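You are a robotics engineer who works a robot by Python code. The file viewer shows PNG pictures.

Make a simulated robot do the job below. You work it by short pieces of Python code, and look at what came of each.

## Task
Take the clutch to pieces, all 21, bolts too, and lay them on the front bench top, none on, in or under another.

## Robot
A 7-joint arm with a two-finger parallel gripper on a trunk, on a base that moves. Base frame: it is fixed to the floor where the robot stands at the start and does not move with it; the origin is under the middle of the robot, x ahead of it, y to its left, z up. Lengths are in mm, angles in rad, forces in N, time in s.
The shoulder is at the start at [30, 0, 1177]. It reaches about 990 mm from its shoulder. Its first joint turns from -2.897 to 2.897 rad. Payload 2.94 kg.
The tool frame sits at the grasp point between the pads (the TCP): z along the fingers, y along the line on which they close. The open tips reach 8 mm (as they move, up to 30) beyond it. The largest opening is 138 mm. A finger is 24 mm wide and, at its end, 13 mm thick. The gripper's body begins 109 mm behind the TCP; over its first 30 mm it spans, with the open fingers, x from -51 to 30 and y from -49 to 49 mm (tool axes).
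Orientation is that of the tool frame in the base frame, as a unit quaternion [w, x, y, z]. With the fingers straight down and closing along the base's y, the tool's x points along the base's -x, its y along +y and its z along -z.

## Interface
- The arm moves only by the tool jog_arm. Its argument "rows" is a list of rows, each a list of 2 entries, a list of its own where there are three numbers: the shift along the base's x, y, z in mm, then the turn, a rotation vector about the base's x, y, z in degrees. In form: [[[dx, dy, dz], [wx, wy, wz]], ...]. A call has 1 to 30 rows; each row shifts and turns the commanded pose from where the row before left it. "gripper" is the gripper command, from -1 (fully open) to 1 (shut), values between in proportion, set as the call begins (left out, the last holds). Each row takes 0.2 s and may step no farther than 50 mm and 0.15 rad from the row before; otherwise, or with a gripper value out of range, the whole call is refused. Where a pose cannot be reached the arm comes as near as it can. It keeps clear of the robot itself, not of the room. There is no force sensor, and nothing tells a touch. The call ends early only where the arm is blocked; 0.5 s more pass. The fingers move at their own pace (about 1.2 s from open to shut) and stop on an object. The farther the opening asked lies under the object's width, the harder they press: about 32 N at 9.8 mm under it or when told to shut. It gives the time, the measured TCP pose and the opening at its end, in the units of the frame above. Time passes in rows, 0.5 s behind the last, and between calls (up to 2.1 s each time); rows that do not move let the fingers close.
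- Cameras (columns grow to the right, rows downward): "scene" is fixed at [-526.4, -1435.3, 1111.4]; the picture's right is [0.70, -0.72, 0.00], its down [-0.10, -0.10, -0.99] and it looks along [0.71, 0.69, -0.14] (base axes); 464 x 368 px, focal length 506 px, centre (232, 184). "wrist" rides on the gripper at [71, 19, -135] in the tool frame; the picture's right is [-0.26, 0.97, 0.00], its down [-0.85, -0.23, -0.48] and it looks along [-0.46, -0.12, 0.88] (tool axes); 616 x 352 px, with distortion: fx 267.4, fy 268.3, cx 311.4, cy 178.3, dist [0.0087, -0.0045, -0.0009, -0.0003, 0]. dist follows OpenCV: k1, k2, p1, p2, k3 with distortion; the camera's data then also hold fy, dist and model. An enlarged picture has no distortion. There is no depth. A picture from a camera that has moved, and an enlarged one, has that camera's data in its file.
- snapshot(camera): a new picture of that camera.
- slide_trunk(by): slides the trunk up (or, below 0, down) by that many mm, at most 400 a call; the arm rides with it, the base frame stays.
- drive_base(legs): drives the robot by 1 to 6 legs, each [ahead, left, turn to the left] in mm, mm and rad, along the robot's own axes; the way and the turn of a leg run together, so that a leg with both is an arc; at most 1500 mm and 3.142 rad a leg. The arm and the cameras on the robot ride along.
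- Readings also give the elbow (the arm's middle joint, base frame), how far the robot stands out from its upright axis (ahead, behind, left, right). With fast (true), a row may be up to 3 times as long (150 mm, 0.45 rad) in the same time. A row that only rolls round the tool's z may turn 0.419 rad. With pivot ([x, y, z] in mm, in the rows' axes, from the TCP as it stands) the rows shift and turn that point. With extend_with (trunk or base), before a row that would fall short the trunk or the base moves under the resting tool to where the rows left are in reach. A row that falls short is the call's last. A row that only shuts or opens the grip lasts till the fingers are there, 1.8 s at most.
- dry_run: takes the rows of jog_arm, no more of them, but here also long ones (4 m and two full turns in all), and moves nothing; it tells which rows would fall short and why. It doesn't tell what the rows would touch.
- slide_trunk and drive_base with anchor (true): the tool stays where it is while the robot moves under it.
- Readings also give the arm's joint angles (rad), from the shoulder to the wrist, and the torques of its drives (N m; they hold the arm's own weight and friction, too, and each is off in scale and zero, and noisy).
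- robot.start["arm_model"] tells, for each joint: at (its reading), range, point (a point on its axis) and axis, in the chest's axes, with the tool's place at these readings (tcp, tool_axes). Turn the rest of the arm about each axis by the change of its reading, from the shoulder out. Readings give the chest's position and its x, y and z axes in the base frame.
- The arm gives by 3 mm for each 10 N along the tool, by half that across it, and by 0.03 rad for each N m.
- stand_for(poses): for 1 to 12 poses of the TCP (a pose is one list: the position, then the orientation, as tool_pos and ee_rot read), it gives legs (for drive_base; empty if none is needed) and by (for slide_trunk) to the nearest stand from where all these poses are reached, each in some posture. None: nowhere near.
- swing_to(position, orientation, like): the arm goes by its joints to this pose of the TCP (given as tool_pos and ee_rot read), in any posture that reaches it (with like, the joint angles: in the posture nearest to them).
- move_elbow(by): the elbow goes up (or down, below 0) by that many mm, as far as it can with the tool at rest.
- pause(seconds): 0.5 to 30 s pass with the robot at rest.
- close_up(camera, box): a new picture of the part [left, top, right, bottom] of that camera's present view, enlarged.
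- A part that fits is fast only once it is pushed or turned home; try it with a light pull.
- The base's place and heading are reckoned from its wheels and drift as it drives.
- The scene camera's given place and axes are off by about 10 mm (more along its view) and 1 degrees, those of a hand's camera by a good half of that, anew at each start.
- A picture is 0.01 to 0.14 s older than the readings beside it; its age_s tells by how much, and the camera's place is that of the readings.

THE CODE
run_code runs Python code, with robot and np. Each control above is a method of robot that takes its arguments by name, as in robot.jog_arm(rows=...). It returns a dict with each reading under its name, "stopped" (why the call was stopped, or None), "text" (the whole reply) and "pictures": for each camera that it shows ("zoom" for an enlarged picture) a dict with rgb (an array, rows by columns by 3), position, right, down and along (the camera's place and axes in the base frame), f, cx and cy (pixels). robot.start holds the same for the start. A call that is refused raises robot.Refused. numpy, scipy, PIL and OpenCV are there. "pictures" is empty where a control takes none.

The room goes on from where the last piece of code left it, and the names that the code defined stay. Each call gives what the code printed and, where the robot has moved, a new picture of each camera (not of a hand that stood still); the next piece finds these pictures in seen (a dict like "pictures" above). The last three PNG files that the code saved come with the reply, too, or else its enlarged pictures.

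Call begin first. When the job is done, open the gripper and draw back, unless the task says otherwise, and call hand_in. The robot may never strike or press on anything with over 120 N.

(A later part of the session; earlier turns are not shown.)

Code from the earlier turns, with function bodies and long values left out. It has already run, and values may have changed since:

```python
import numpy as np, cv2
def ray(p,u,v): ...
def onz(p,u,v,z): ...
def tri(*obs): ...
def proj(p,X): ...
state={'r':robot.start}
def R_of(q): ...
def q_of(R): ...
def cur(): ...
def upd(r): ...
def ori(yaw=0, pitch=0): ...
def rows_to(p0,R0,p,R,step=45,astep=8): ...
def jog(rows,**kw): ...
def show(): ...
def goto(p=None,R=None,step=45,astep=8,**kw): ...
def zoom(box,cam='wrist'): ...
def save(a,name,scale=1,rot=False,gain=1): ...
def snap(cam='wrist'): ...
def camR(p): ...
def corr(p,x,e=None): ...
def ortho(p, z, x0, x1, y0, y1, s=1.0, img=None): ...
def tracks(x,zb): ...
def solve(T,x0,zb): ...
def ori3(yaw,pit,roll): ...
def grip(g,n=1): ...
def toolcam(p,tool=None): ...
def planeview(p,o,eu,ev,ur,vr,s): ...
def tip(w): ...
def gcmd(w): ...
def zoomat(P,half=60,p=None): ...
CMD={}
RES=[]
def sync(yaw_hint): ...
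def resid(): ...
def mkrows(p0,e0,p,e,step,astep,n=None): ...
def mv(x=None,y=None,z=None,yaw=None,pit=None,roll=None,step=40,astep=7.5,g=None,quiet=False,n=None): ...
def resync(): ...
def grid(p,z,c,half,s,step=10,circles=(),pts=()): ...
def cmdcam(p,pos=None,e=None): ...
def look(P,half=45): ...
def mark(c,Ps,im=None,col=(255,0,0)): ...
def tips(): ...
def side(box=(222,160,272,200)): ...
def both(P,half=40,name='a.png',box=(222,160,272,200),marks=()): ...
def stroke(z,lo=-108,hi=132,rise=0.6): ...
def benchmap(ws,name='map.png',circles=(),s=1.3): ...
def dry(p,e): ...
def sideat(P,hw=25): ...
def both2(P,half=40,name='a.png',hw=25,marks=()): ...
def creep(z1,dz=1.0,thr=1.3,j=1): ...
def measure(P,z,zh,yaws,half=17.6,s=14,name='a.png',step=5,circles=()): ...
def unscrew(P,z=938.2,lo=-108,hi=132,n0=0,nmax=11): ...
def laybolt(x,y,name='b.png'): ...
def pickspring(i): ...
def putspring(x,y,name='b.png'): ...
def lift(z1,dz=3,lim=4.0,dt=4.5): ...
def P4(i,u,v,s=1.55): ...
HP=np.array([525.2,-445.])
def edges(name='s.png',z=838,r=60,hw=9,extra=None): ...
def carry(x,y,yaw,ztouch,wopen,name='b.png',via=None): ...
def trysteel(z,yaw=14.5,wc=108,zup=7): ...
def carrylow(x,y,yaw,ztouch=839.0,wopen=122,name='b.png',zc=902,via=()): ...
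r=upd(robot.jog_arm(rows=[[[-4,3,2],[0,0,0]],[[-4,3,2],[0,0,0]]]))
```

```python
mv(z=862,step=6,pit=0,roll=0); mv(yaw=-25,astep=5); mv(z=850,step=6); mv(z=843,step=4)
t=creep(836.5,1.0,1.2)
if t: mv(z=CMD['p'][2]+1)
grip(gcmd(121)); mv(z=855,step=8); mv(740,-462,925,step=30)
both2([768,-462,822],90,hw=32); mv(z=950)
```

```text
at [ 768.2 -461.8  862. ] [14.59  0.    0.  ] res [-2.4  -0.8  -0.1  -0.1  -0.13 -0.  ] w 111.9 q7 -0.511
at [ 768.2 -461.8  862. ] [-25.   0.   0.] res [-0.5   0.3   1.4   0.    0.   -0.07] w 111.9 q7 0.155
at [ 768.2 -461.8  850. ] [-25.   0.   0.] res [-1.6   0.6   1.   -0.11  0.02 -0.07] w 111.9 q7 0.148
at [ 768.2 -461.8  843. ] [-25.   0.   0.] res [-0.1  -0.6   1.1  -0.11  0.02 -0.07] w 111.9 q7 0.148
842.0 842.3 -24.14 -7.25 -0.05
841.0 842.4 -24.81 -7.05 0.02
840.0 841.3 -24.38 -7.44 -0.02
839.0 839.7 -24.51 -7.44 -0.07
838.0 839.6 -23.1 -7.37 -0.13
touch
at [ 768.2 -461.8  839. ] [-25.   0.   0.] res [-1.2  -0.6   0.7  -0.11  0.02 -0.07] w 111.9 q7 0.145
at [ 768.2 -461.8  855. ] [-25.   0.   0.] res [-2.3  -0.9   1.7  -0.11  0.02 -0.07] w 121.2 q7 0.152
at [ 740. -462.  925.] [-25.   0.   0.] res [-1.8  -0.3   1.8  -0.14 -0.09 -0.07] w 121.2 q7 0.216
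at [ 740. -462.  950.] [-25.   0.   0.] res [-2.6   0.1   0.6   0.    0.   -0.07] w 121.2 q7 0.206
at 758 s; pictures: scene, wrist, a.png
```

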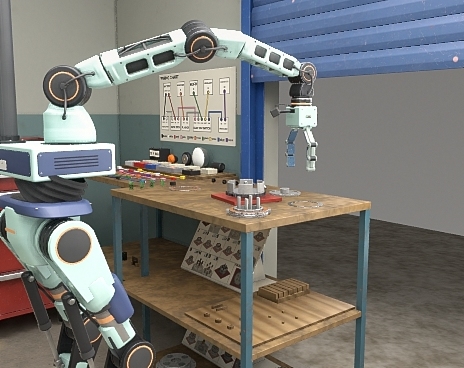

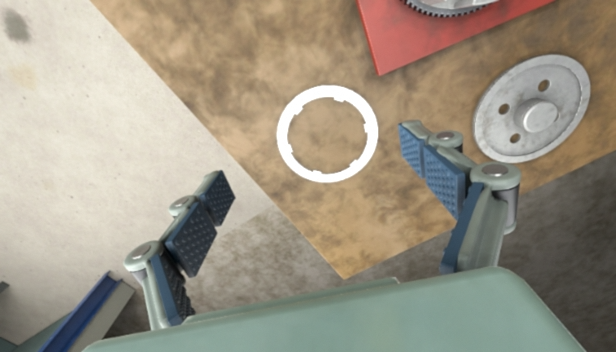

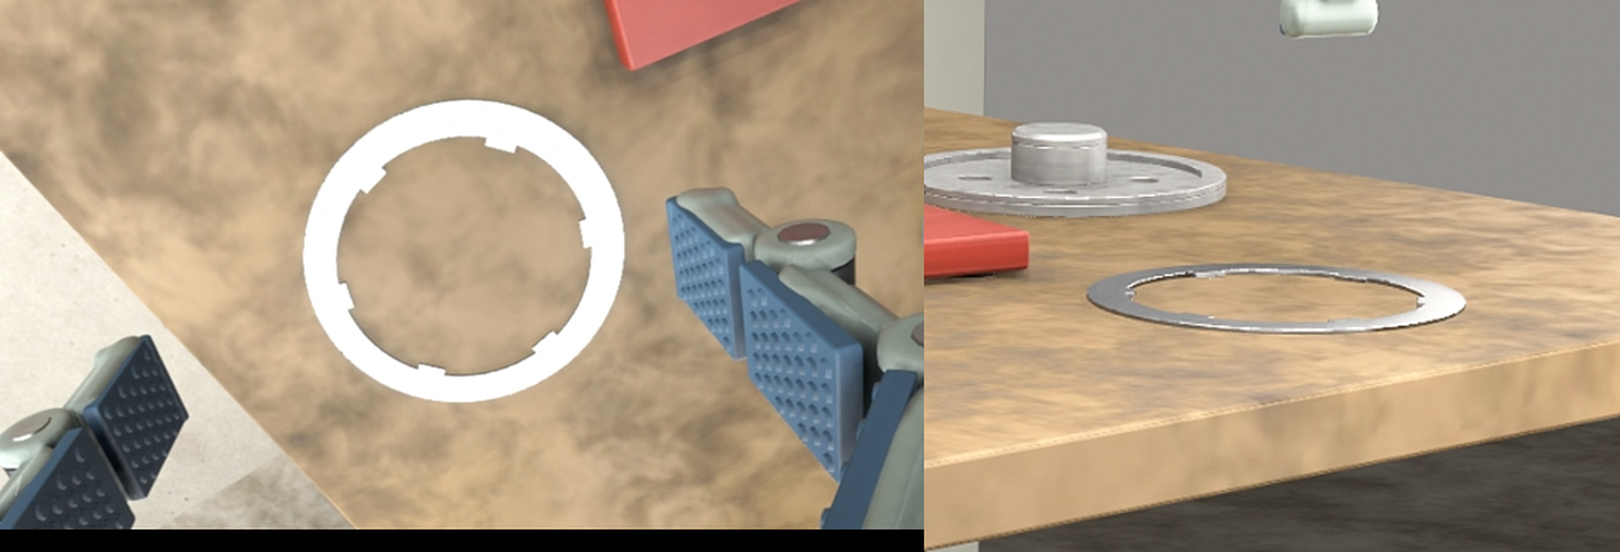

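```python
mv(*HP,950,yaw=44.5,step=40,g=gcmd(134)); RES.clear()
for z in (920,905,915,895,905,885,895,880,890,875): mv(z=z,quiet=True)
m=np.mean(RES,0);print(m)
CMD['p']=CMD['p']+(m[:3]-np.array([-1.4,-0.3,-0.5])); RES.clear()
def linefric(z):
    mv(*HP,870,yaw=44.5,g=gcmd(135),quiet=True); mv(z=z+7,step=10,quiet=True); mv(z=z,step=3.5); grip(gcmd(131))
    print(state['r']['width'],resid()); e0=edges(z=z-12)
    c=look([*HP,z-11],100); save(grid(c,z-10.5,HP,72,5,10,circles=[(*HP,56)],pts=[HP]),'o.png')
linefric(845.2)
```

```text
at [ 525.2 -445.   950. ] [44.5  0.   0. ] res [-0.5   0.2   0.9   0.04 -0.11 -0.09] w 134.2 q7 -0.812
[-0.87  0.03  0.72 -0.02  0.07  0.02]
at [ 525.2 -445.   845.2] [44.5  0.   0. ] res [-1.6  -0.9   0.4   0.    0.    0.06] w 134.2 q7 -0.703
130.9 [-1.5  -1.    0.4   0.    0.    0.06]
at 769 s; pictures: scene, wrist, s.png, o.png
```

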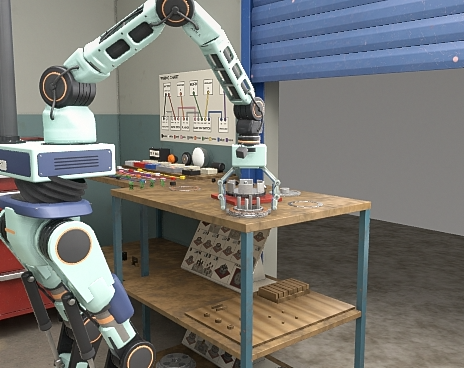

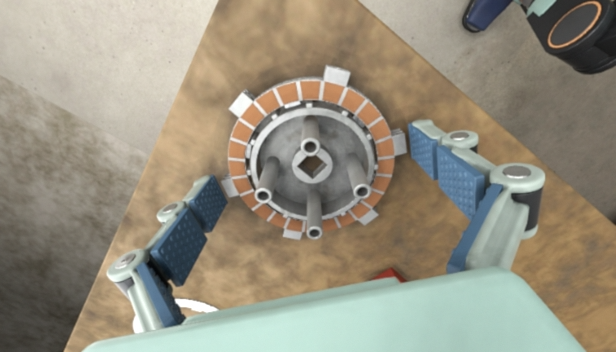

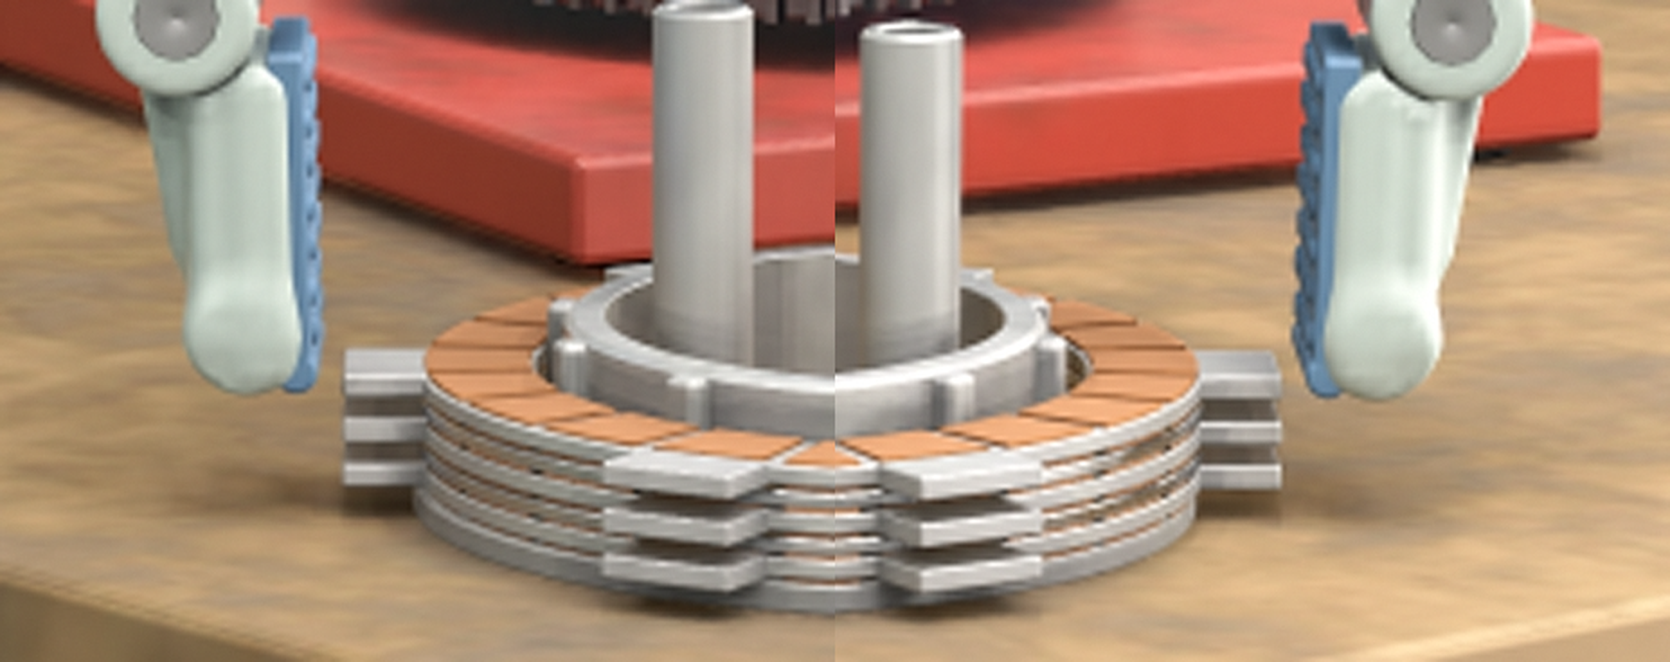

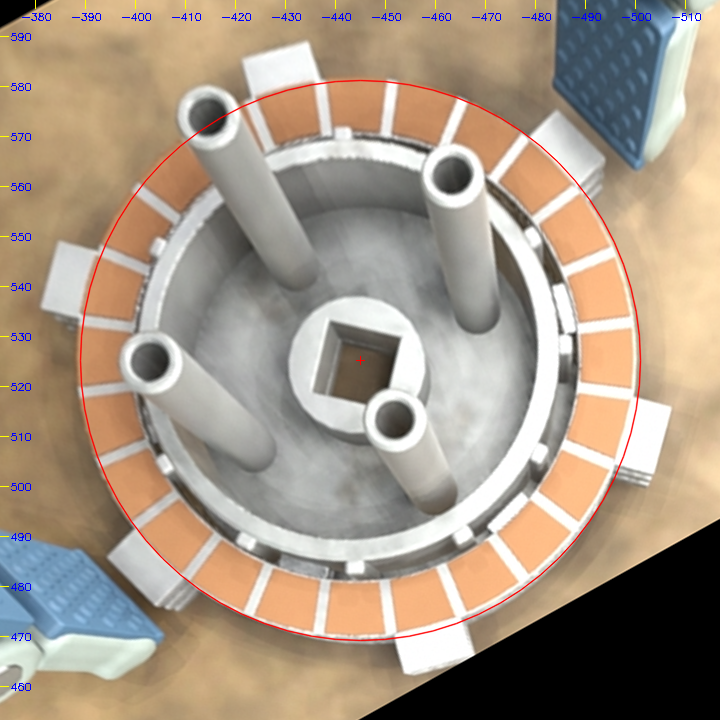

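```python
w=grip(gcmd(115));print(w,resid())
mv(z=857,step=3); e1=edges(z=836); assert state['r']['width']>124
carry(568,62,30,833.4,135)
```

```text
126.5 [-1.6  -0.9   0.6   0.    0.    0.06]
at [ 525.2 -445.   857. ] [44.5  0.   0. ] res [-1.5  -0.6  -0.1  -0.15  0.06 -0.19] w 126.5 q7 -0.716
w 126.5
835.9 834.6 -17.9 -4.28 0.1
834.9 834.1 -17.16 -4.5 -0.1
833.9 833.8 -15.85 -4.29 0.09
touch
at 786 s; pictures: scene, wrist, s.png, b.png
```

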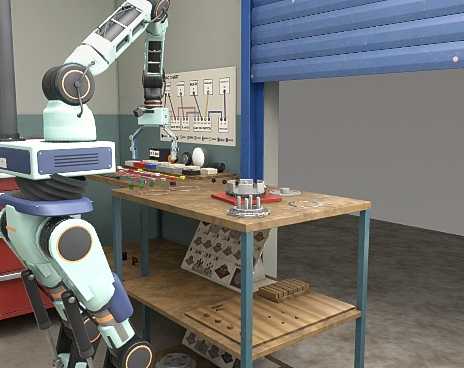

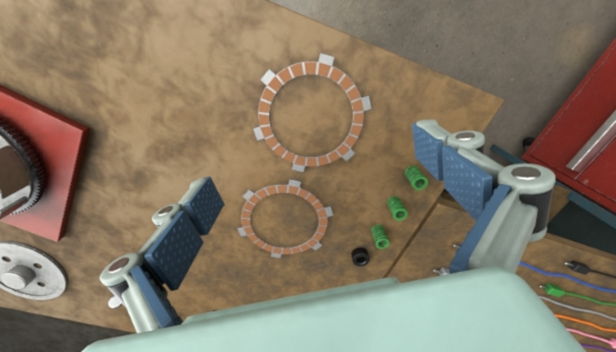

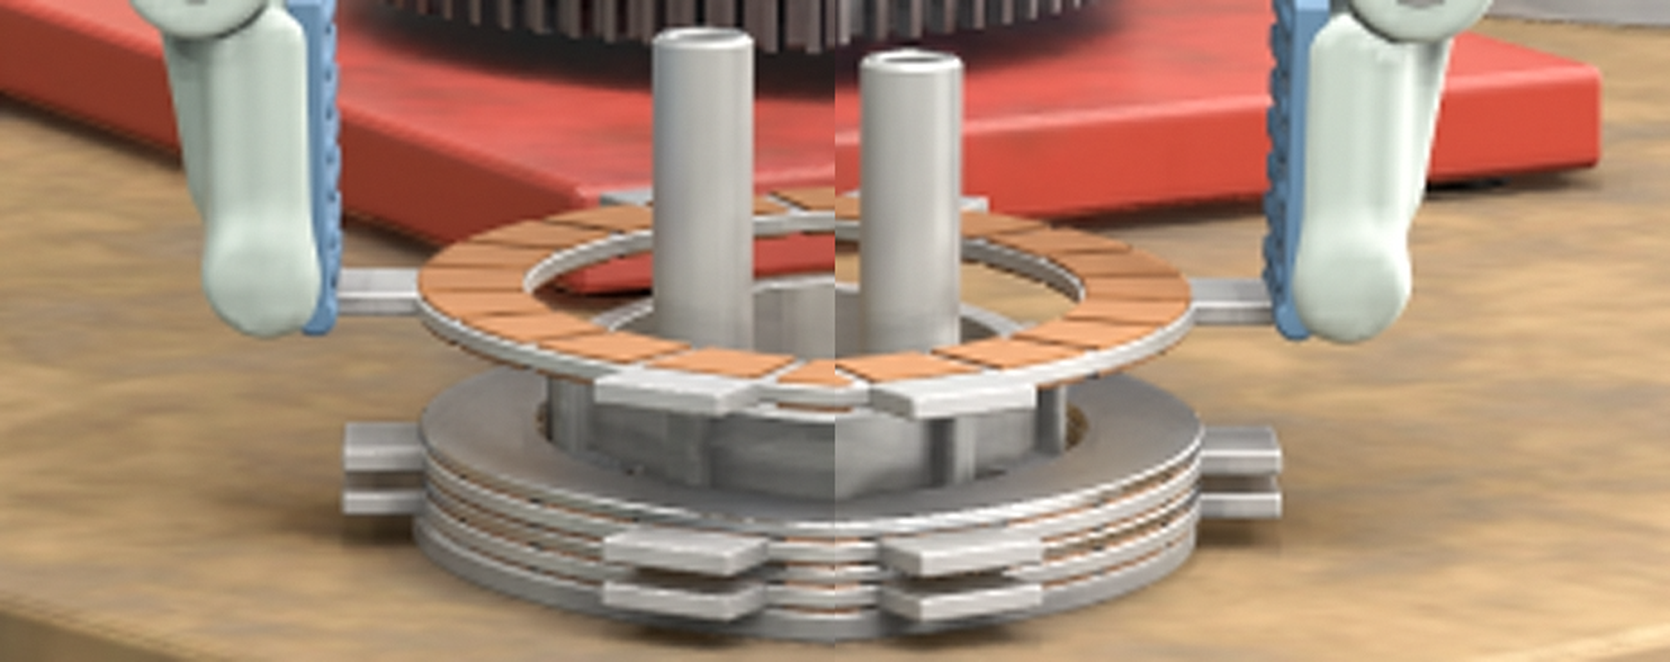

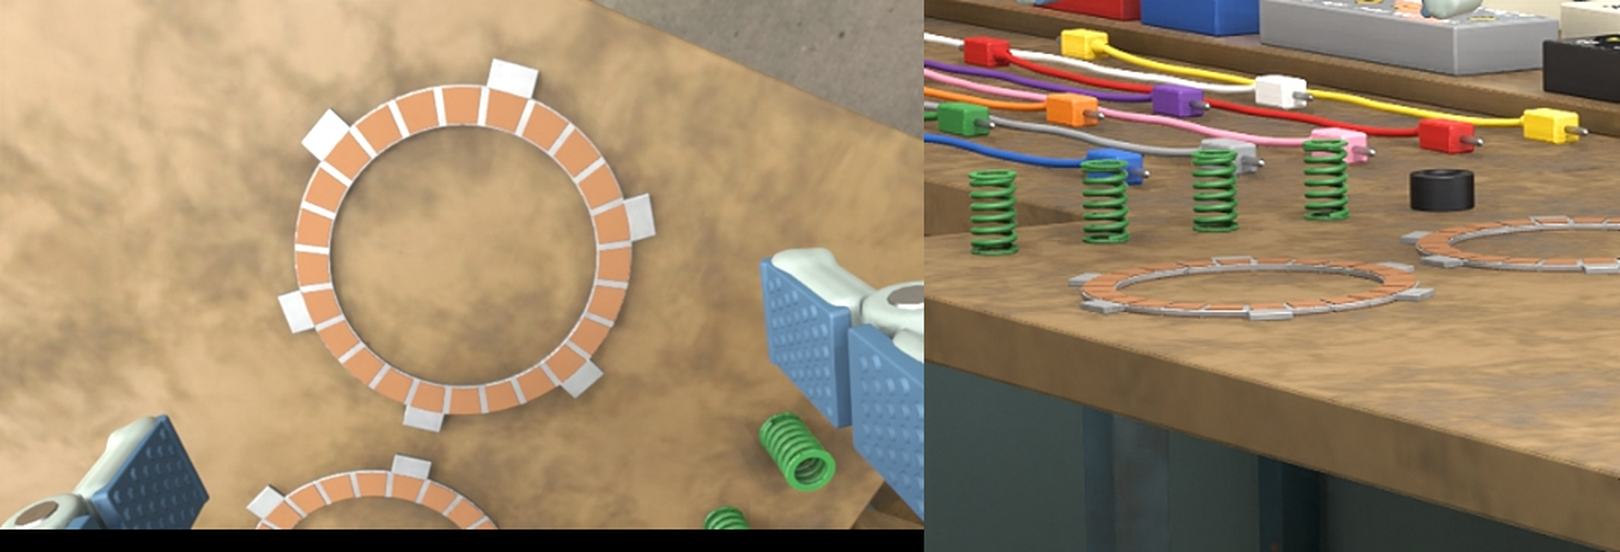

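```python
mv(525.6,-444.6,950,yaw=14.5,step=40,g=gcmd(120)); mv(z=880); mv(z=860,step=10)
for z in (848.2,847.7,847.2):
    w=trysteel(z,zup=13)
    if w>109.8: break
print(dry((822,-80,838),(14.5,0,0)))
```

```text
at [ 525.6 -444.6  950. ] [14.5  0.   0. ] res [-3.4  -2.   -1.4   0.23  0.03  0.2 ] w 120.1 q7 -0.391
at [ 525.6 -444.6  880. ] [14.5  0.   0. ] res [-3.4  -1.3  -1.8  -0.13  0.1   0.09] w 120.1 q7 -0.318
at [ 525.6 -444.6  860. ] [14.5  0.   0. ] res [-2.6  -1.4  -1.5  -0.13  0.1   0.09] w 120.1 q7 -0.281
848.2 w 112.3 112.3 [-2.5 -2.  -0.7] [-2.9 -1.1 -0.1]
every row is in reach
at 797 s; pictures: scene, wrist, s.png
```

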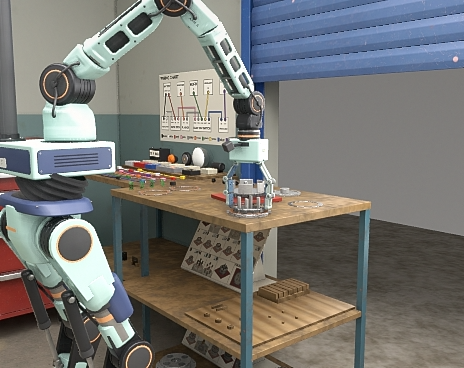

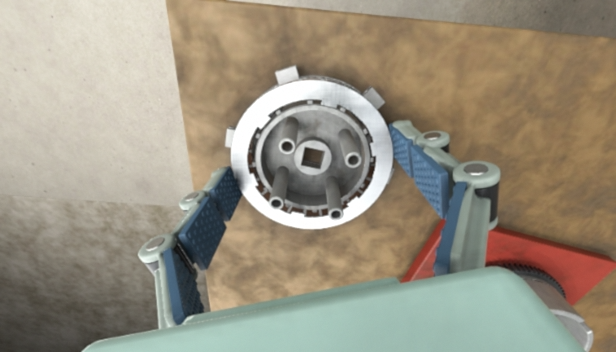

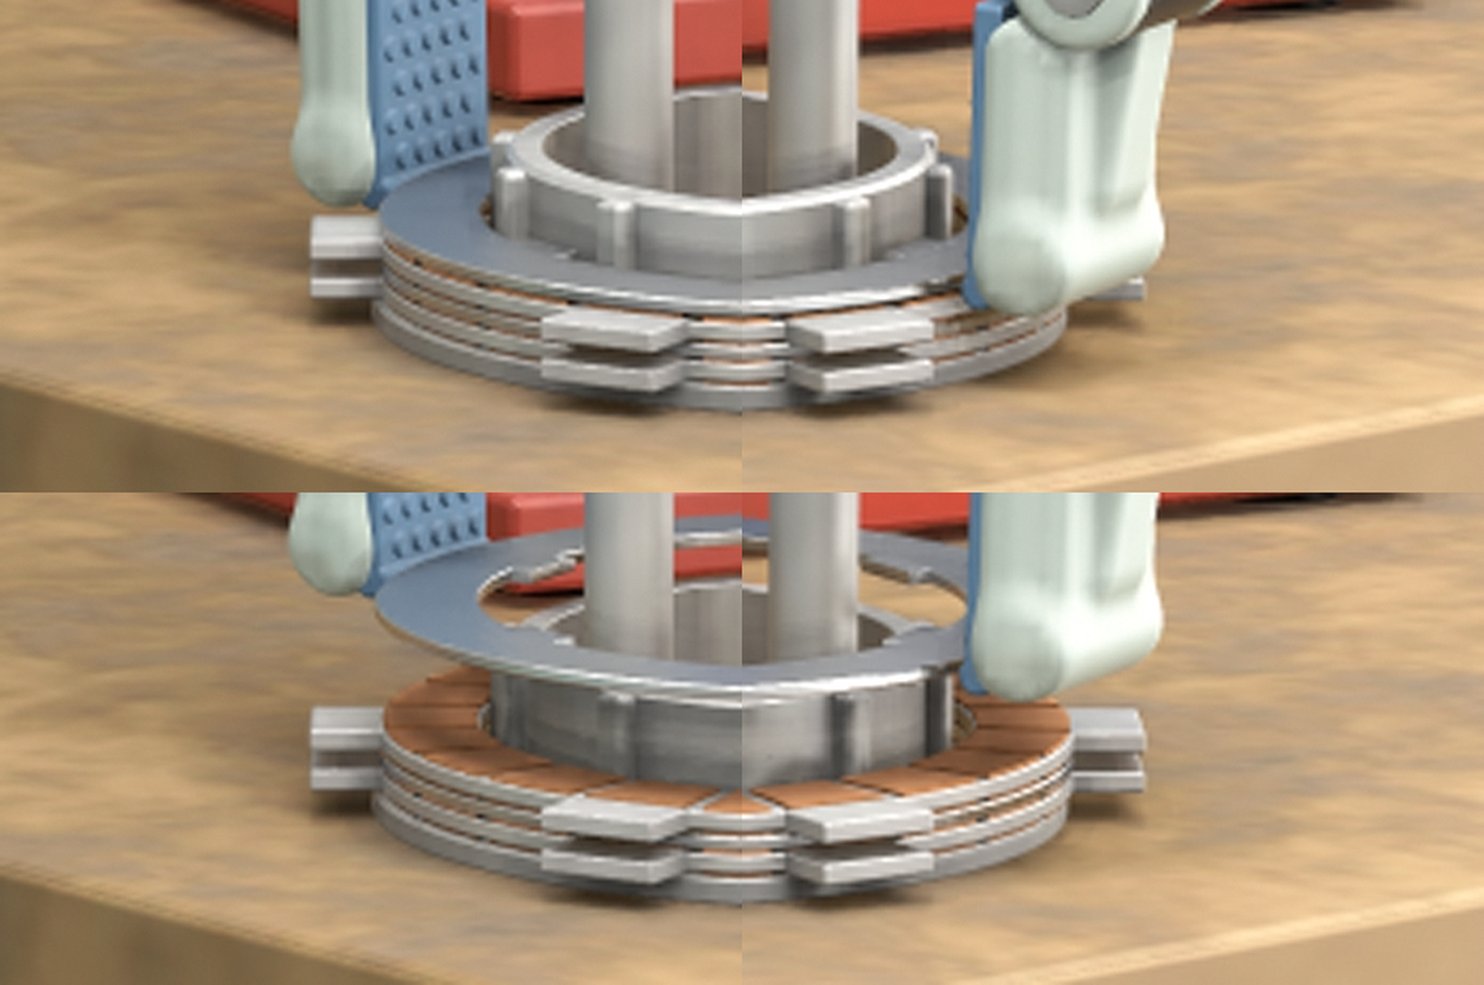

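```python
carrylow(822,-80,14.5,via=[(535,-110)])
```

```text
w 112.3
w 112.3
w 112.3
841.5 842.7 -23.56 -6.54 -0.06
840.5 840.6 -24.43 -6.8 0.01
839.5 839.9 -22.72 -6.96 -0.07
touch
at 819 s; pictures: scene, wrist, b.png
```

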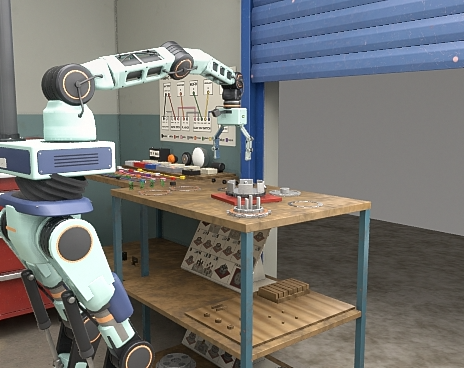

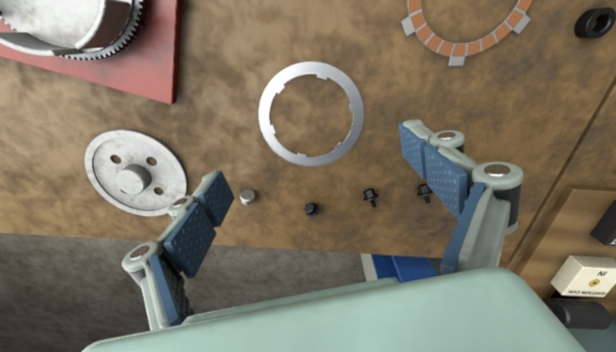

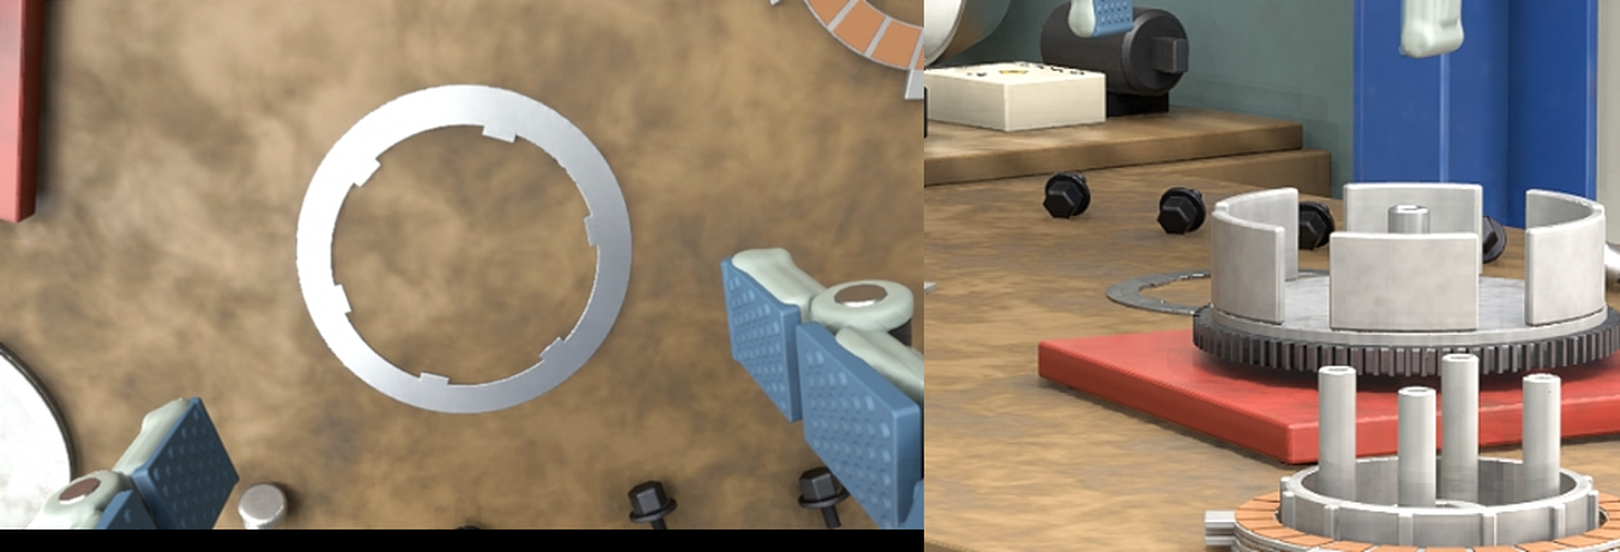

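```python
HP=np.array([525.8,-444.8])
mv(*HP,950,yaw=44.5,step=40,g=gcmd(135))
linefric(840.6)
```

```text
at [ 525.8 -444.8  950. ] [44.5  0.   0. ] res [-3.   -0.9  -0.1   0.11  0.04  0.02] w 135.3 q7 -0.845
at [ 525.8 -444.8  840.6] [44.5  0.   0. ] res [-4.7   1.6  -1.    0.06  0.15 -0.09] w 135.3 q7 -0.712
131.4 [-4.5   1.5  -0.7   0.06  0.15 -0.09]
at 825 s; pictures: scene, wrist, s.png, o.png
```

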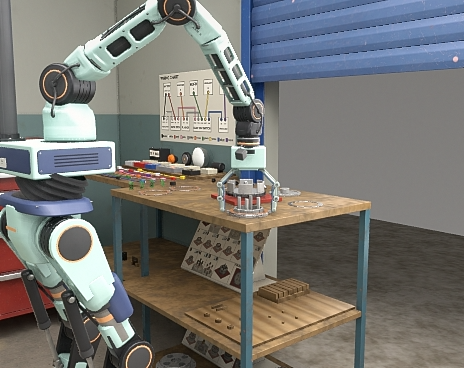

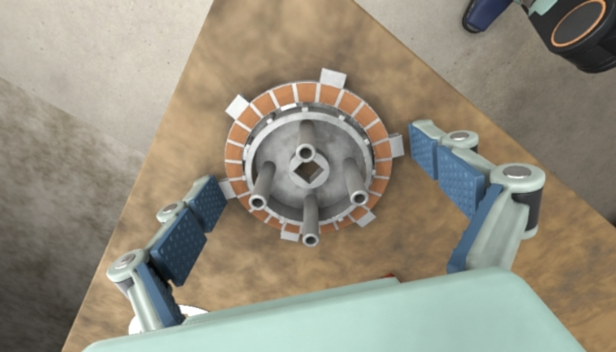

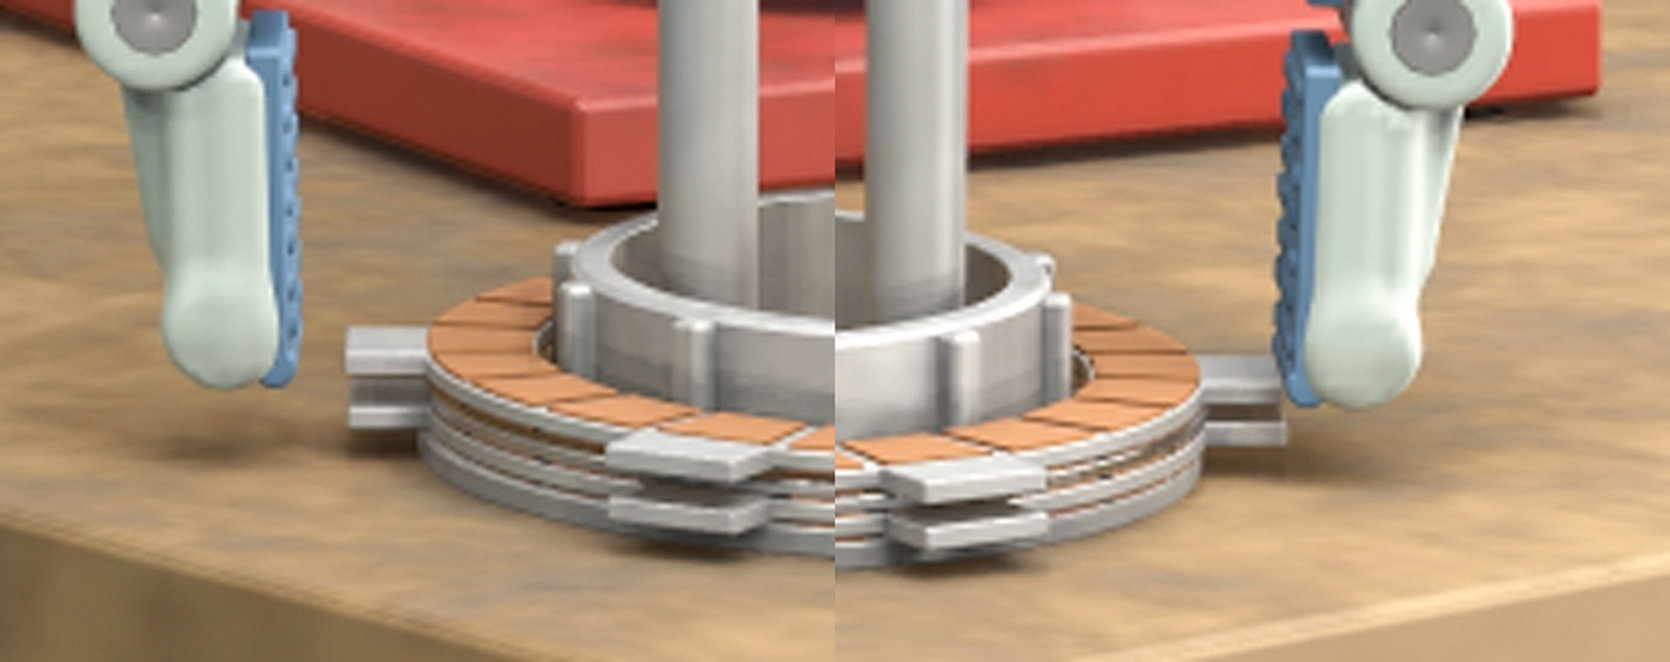

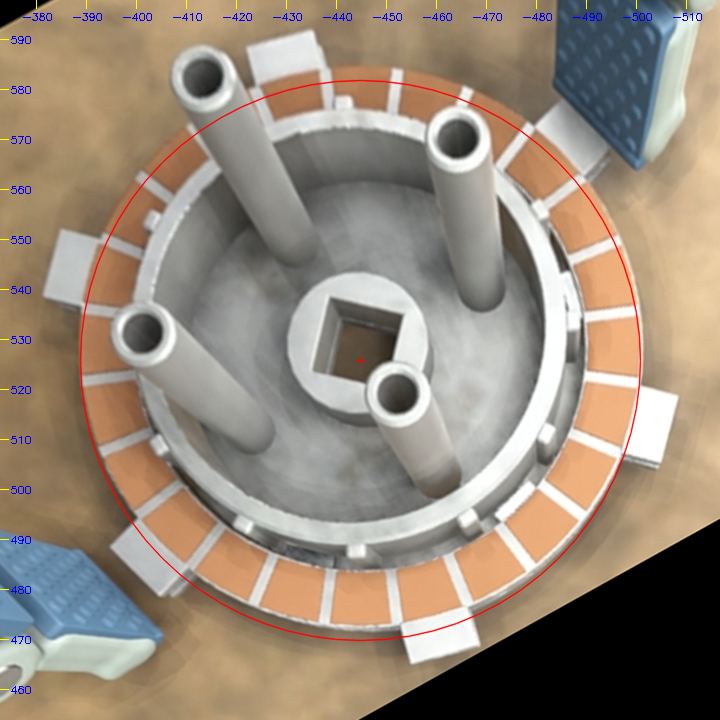

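```python
grip(gcmd(137)); mv(z=865,step=8)
RES.clear()
HP=np.array([528.6,-445.2])
linefric(840.8)
```

```text
at [ 525.8 -444.8  865. ] [44.5  0.   0. ] res [-4.7  -0.6  -1.4   0.    0.   -0.19] w 137.5 q7 -0.74
at [ 528.6 -445.2  840.8] [44.5  0.   0. ] res [-3.5  -1.4  -1.3  -0.09  0.21 -0.09] w 137.5 q7 -0.721
131.3 [-3.5  -1.4  -1.2  -0.09  0.21 -0.09]
at 830 s; pictures: scene, wrist, s.png, o.png
```

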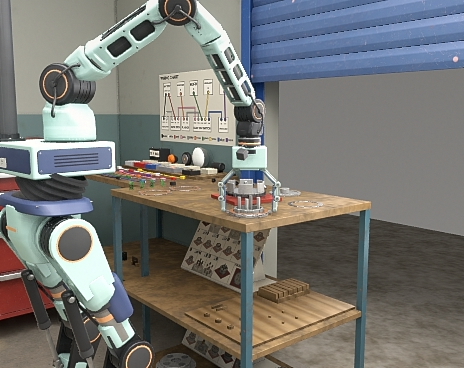

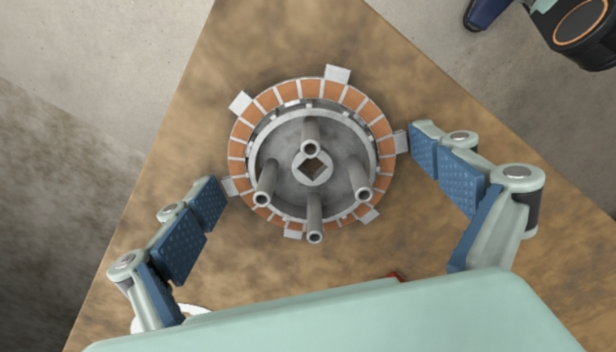

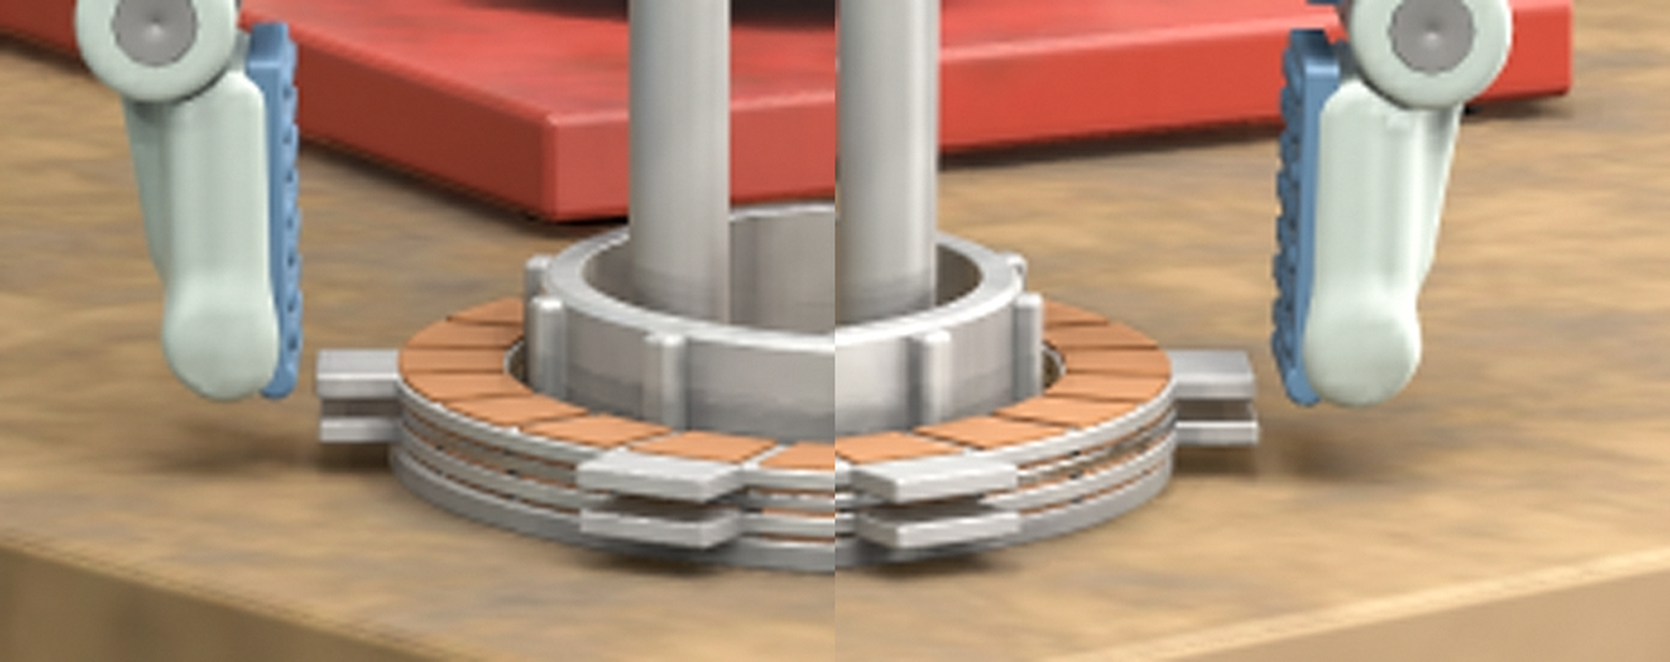

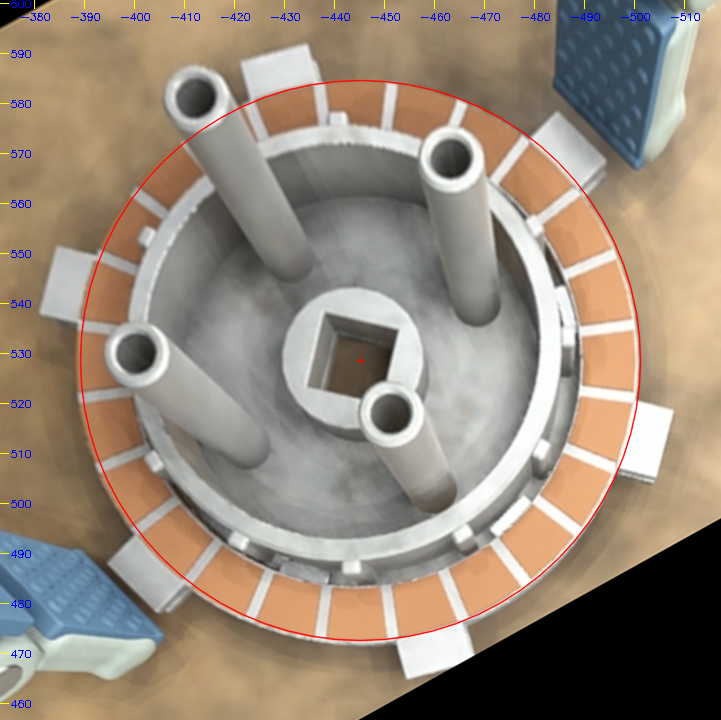

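```python
CMD['p']=CMD['p']+np.array([-2.7,0,-0.8]); HP=HP+np.array([-2.7,0])
mv(z=840.5)
w=grip(gcmd(115));print(w,resid())
mv(z=857,step=3); e1=edges(z=836); assert state['r']['width']>124
carry(688,-80,30,833.4,135)
```

```text
at [ 525.9 -445.2  840.5] [44.5  0.   0. ] res [-1.2  -1.2  -0.2  -0.09  0.21 -0.09] w 131.3 q7 -0.723
126.9 [-1.2  -1.3   0.2  -0.09  0.21 -0.09]
at [ 525.9 -445.2  857. ] [44.5  0.   0. ] res [-1.7   0.4   0.4  -0.09  0.21 -0.09] w 126.9 q7 -0.74
w 126.9
835.9 836.2 -19.39 -5.12 -0.03
834.9 836.3 -20.18 -4.98 0.01
833.9 835.1 -19.17 -5.28 -0.1
832.9 835.6 -19.47 -4.55 -0.04
831.9 835.6 -17.77 -5.24 -0.17
touch
at 847 s; pictures: scene, wrist, s.png, b.png
```

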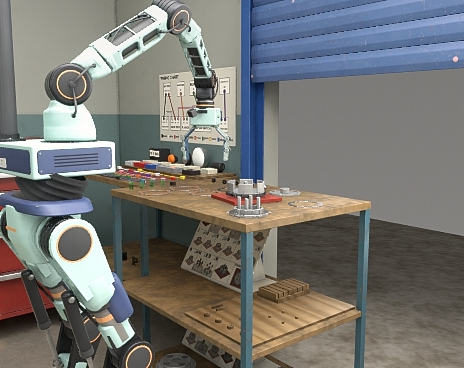

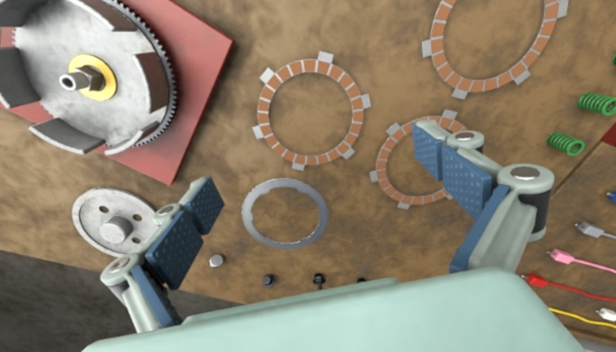

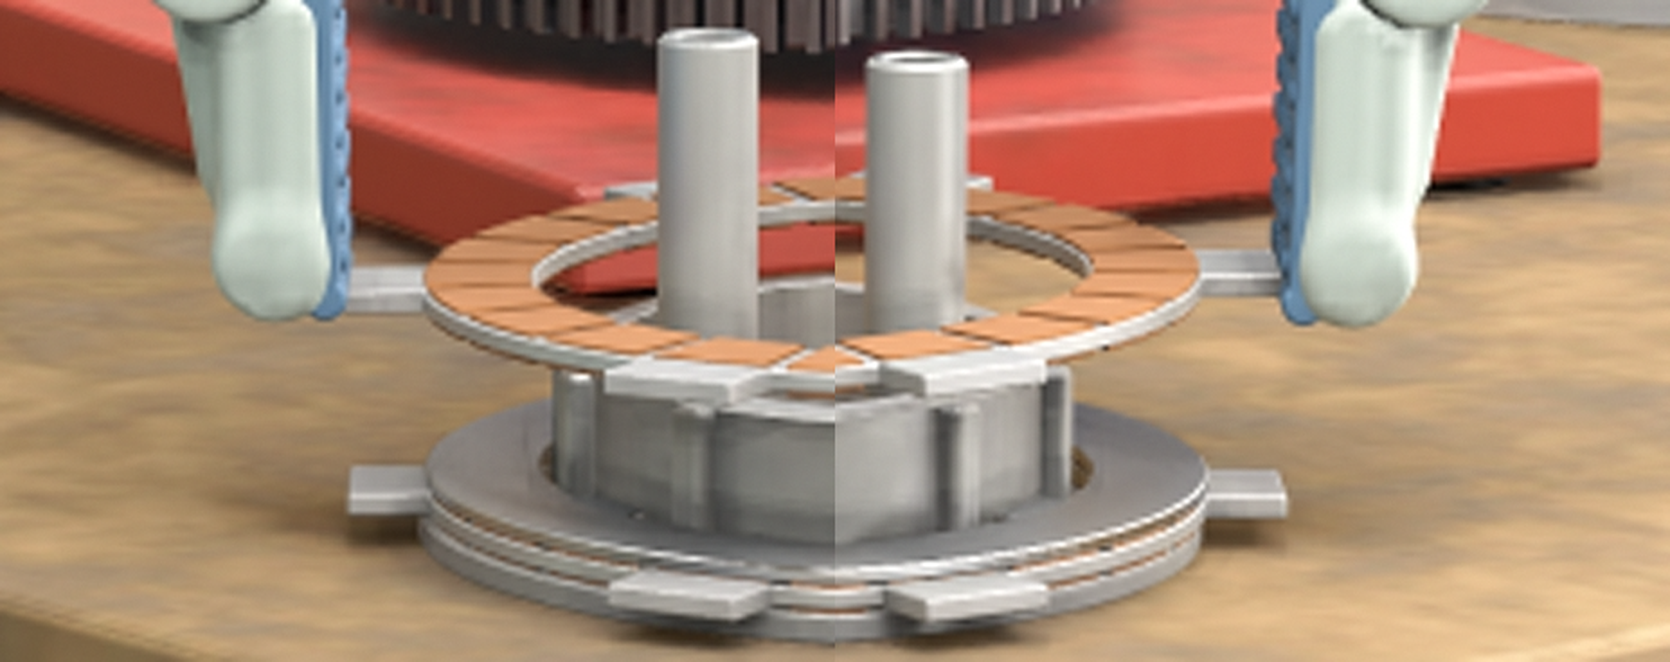

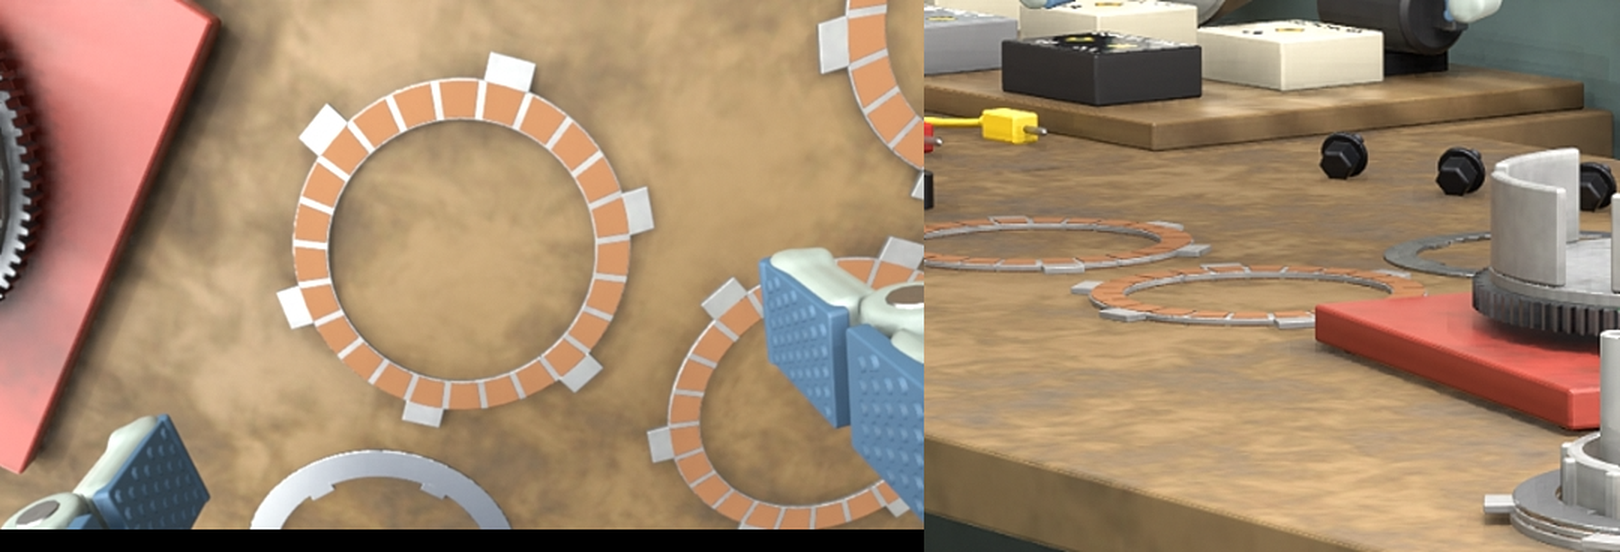

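```python
mv(*HP,950,yaw=14.5,step=40,g=gcmd(122)); RES.clear()
for z in (900,880,865,856,850): mv(z=z,quiet=True,step=15)
print(np.mean(RES,0))
c=look([*HP,827],100); save(grid(c,827.1,HP,72,5,10,circles=[(*HP,56)],pts=[HP]),'o.png')
```

```text
at [ 525.9 -445.2  950. ] [14.5  0.   0. ] res [-0.9  -1.9  -0.8   0.23  0.03 -0.02] w 121.6 q7 -0.4
[-1.76 -0.46  0.38 -0.01  0.11  0.  ]
at 853 s; pictures: scene, wrist, o.png
```

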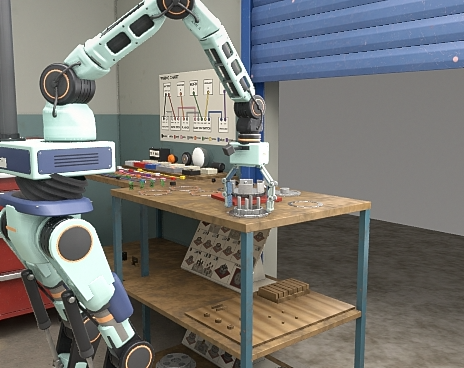

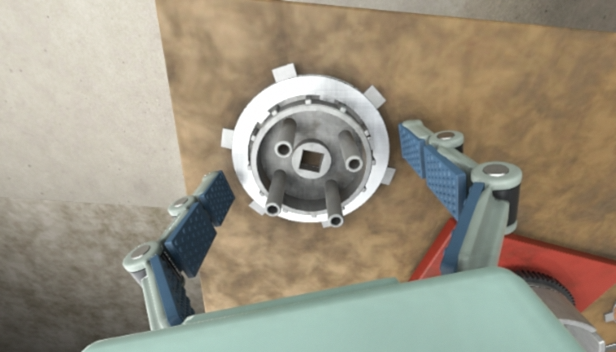

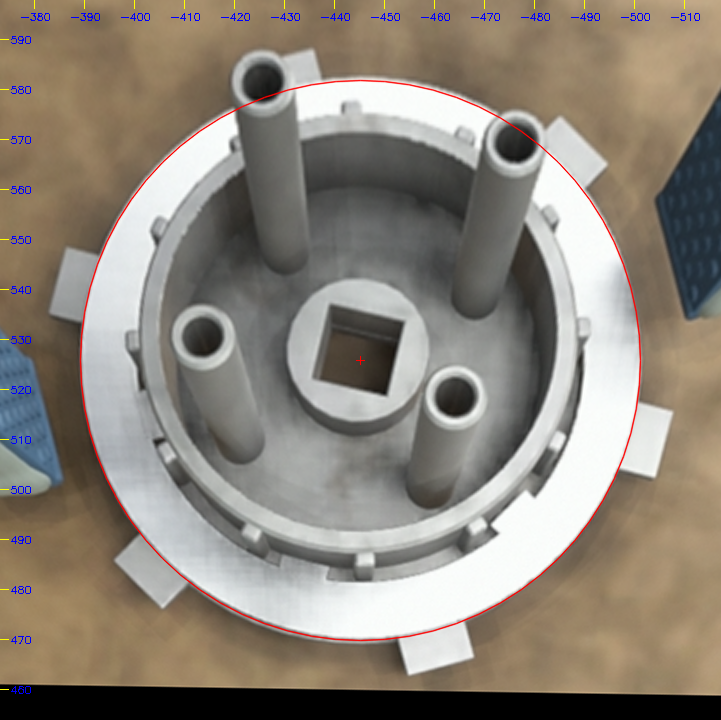

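```python
for z in (843.3,842.8,842.3):
    w=trysteel(z,zup=17)
    if w>109.8: break
```

```text
843.3 w 111.9 111.9 [-1.8  0.1  0.2] [-1.7  0.1  0.5]
at 860 s; pictures: scene, wrist, s.png
```

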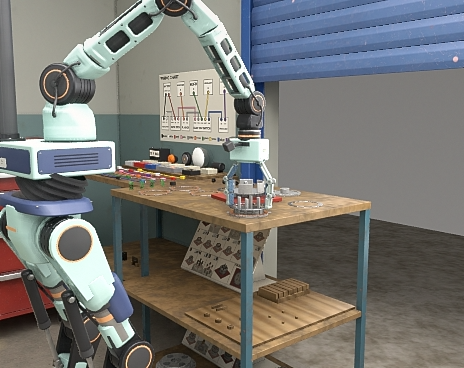

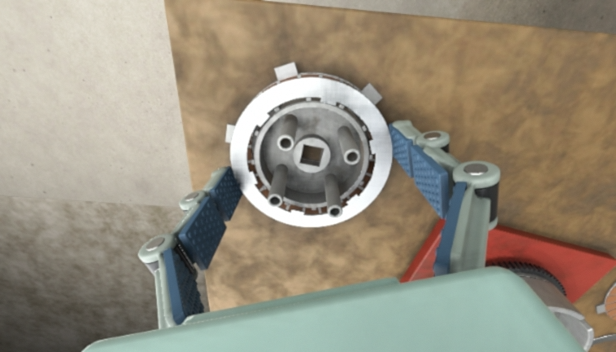

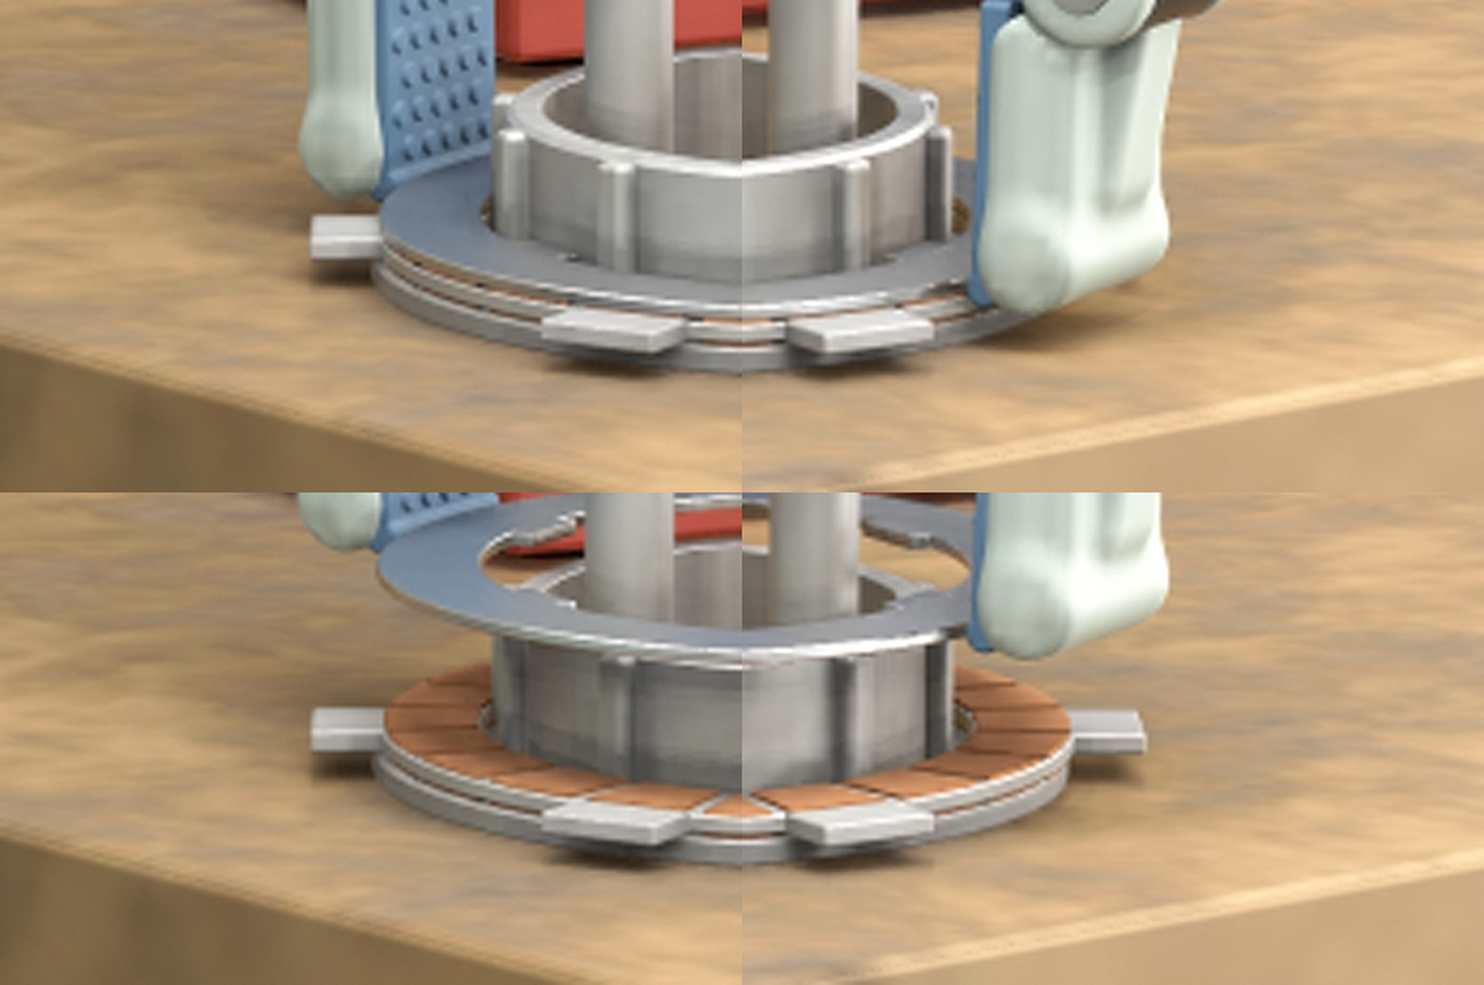

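```python
carrylow(645,-478,5)
```

```text
w 111.9
w 111.9
w 111.9
841.5 841.9 -20.73 -6.05 -0.05
840.5 840.7 -21.0 -5.67 -0.05
839.5 840.6 -21.1 -5.68 0.01
838.5 840.5 -20.66 -6.07 0.03
837.5 840.4 -20.04 -5.22 -0.23
at 873 s; pictures: scene, wrist, b.png
```

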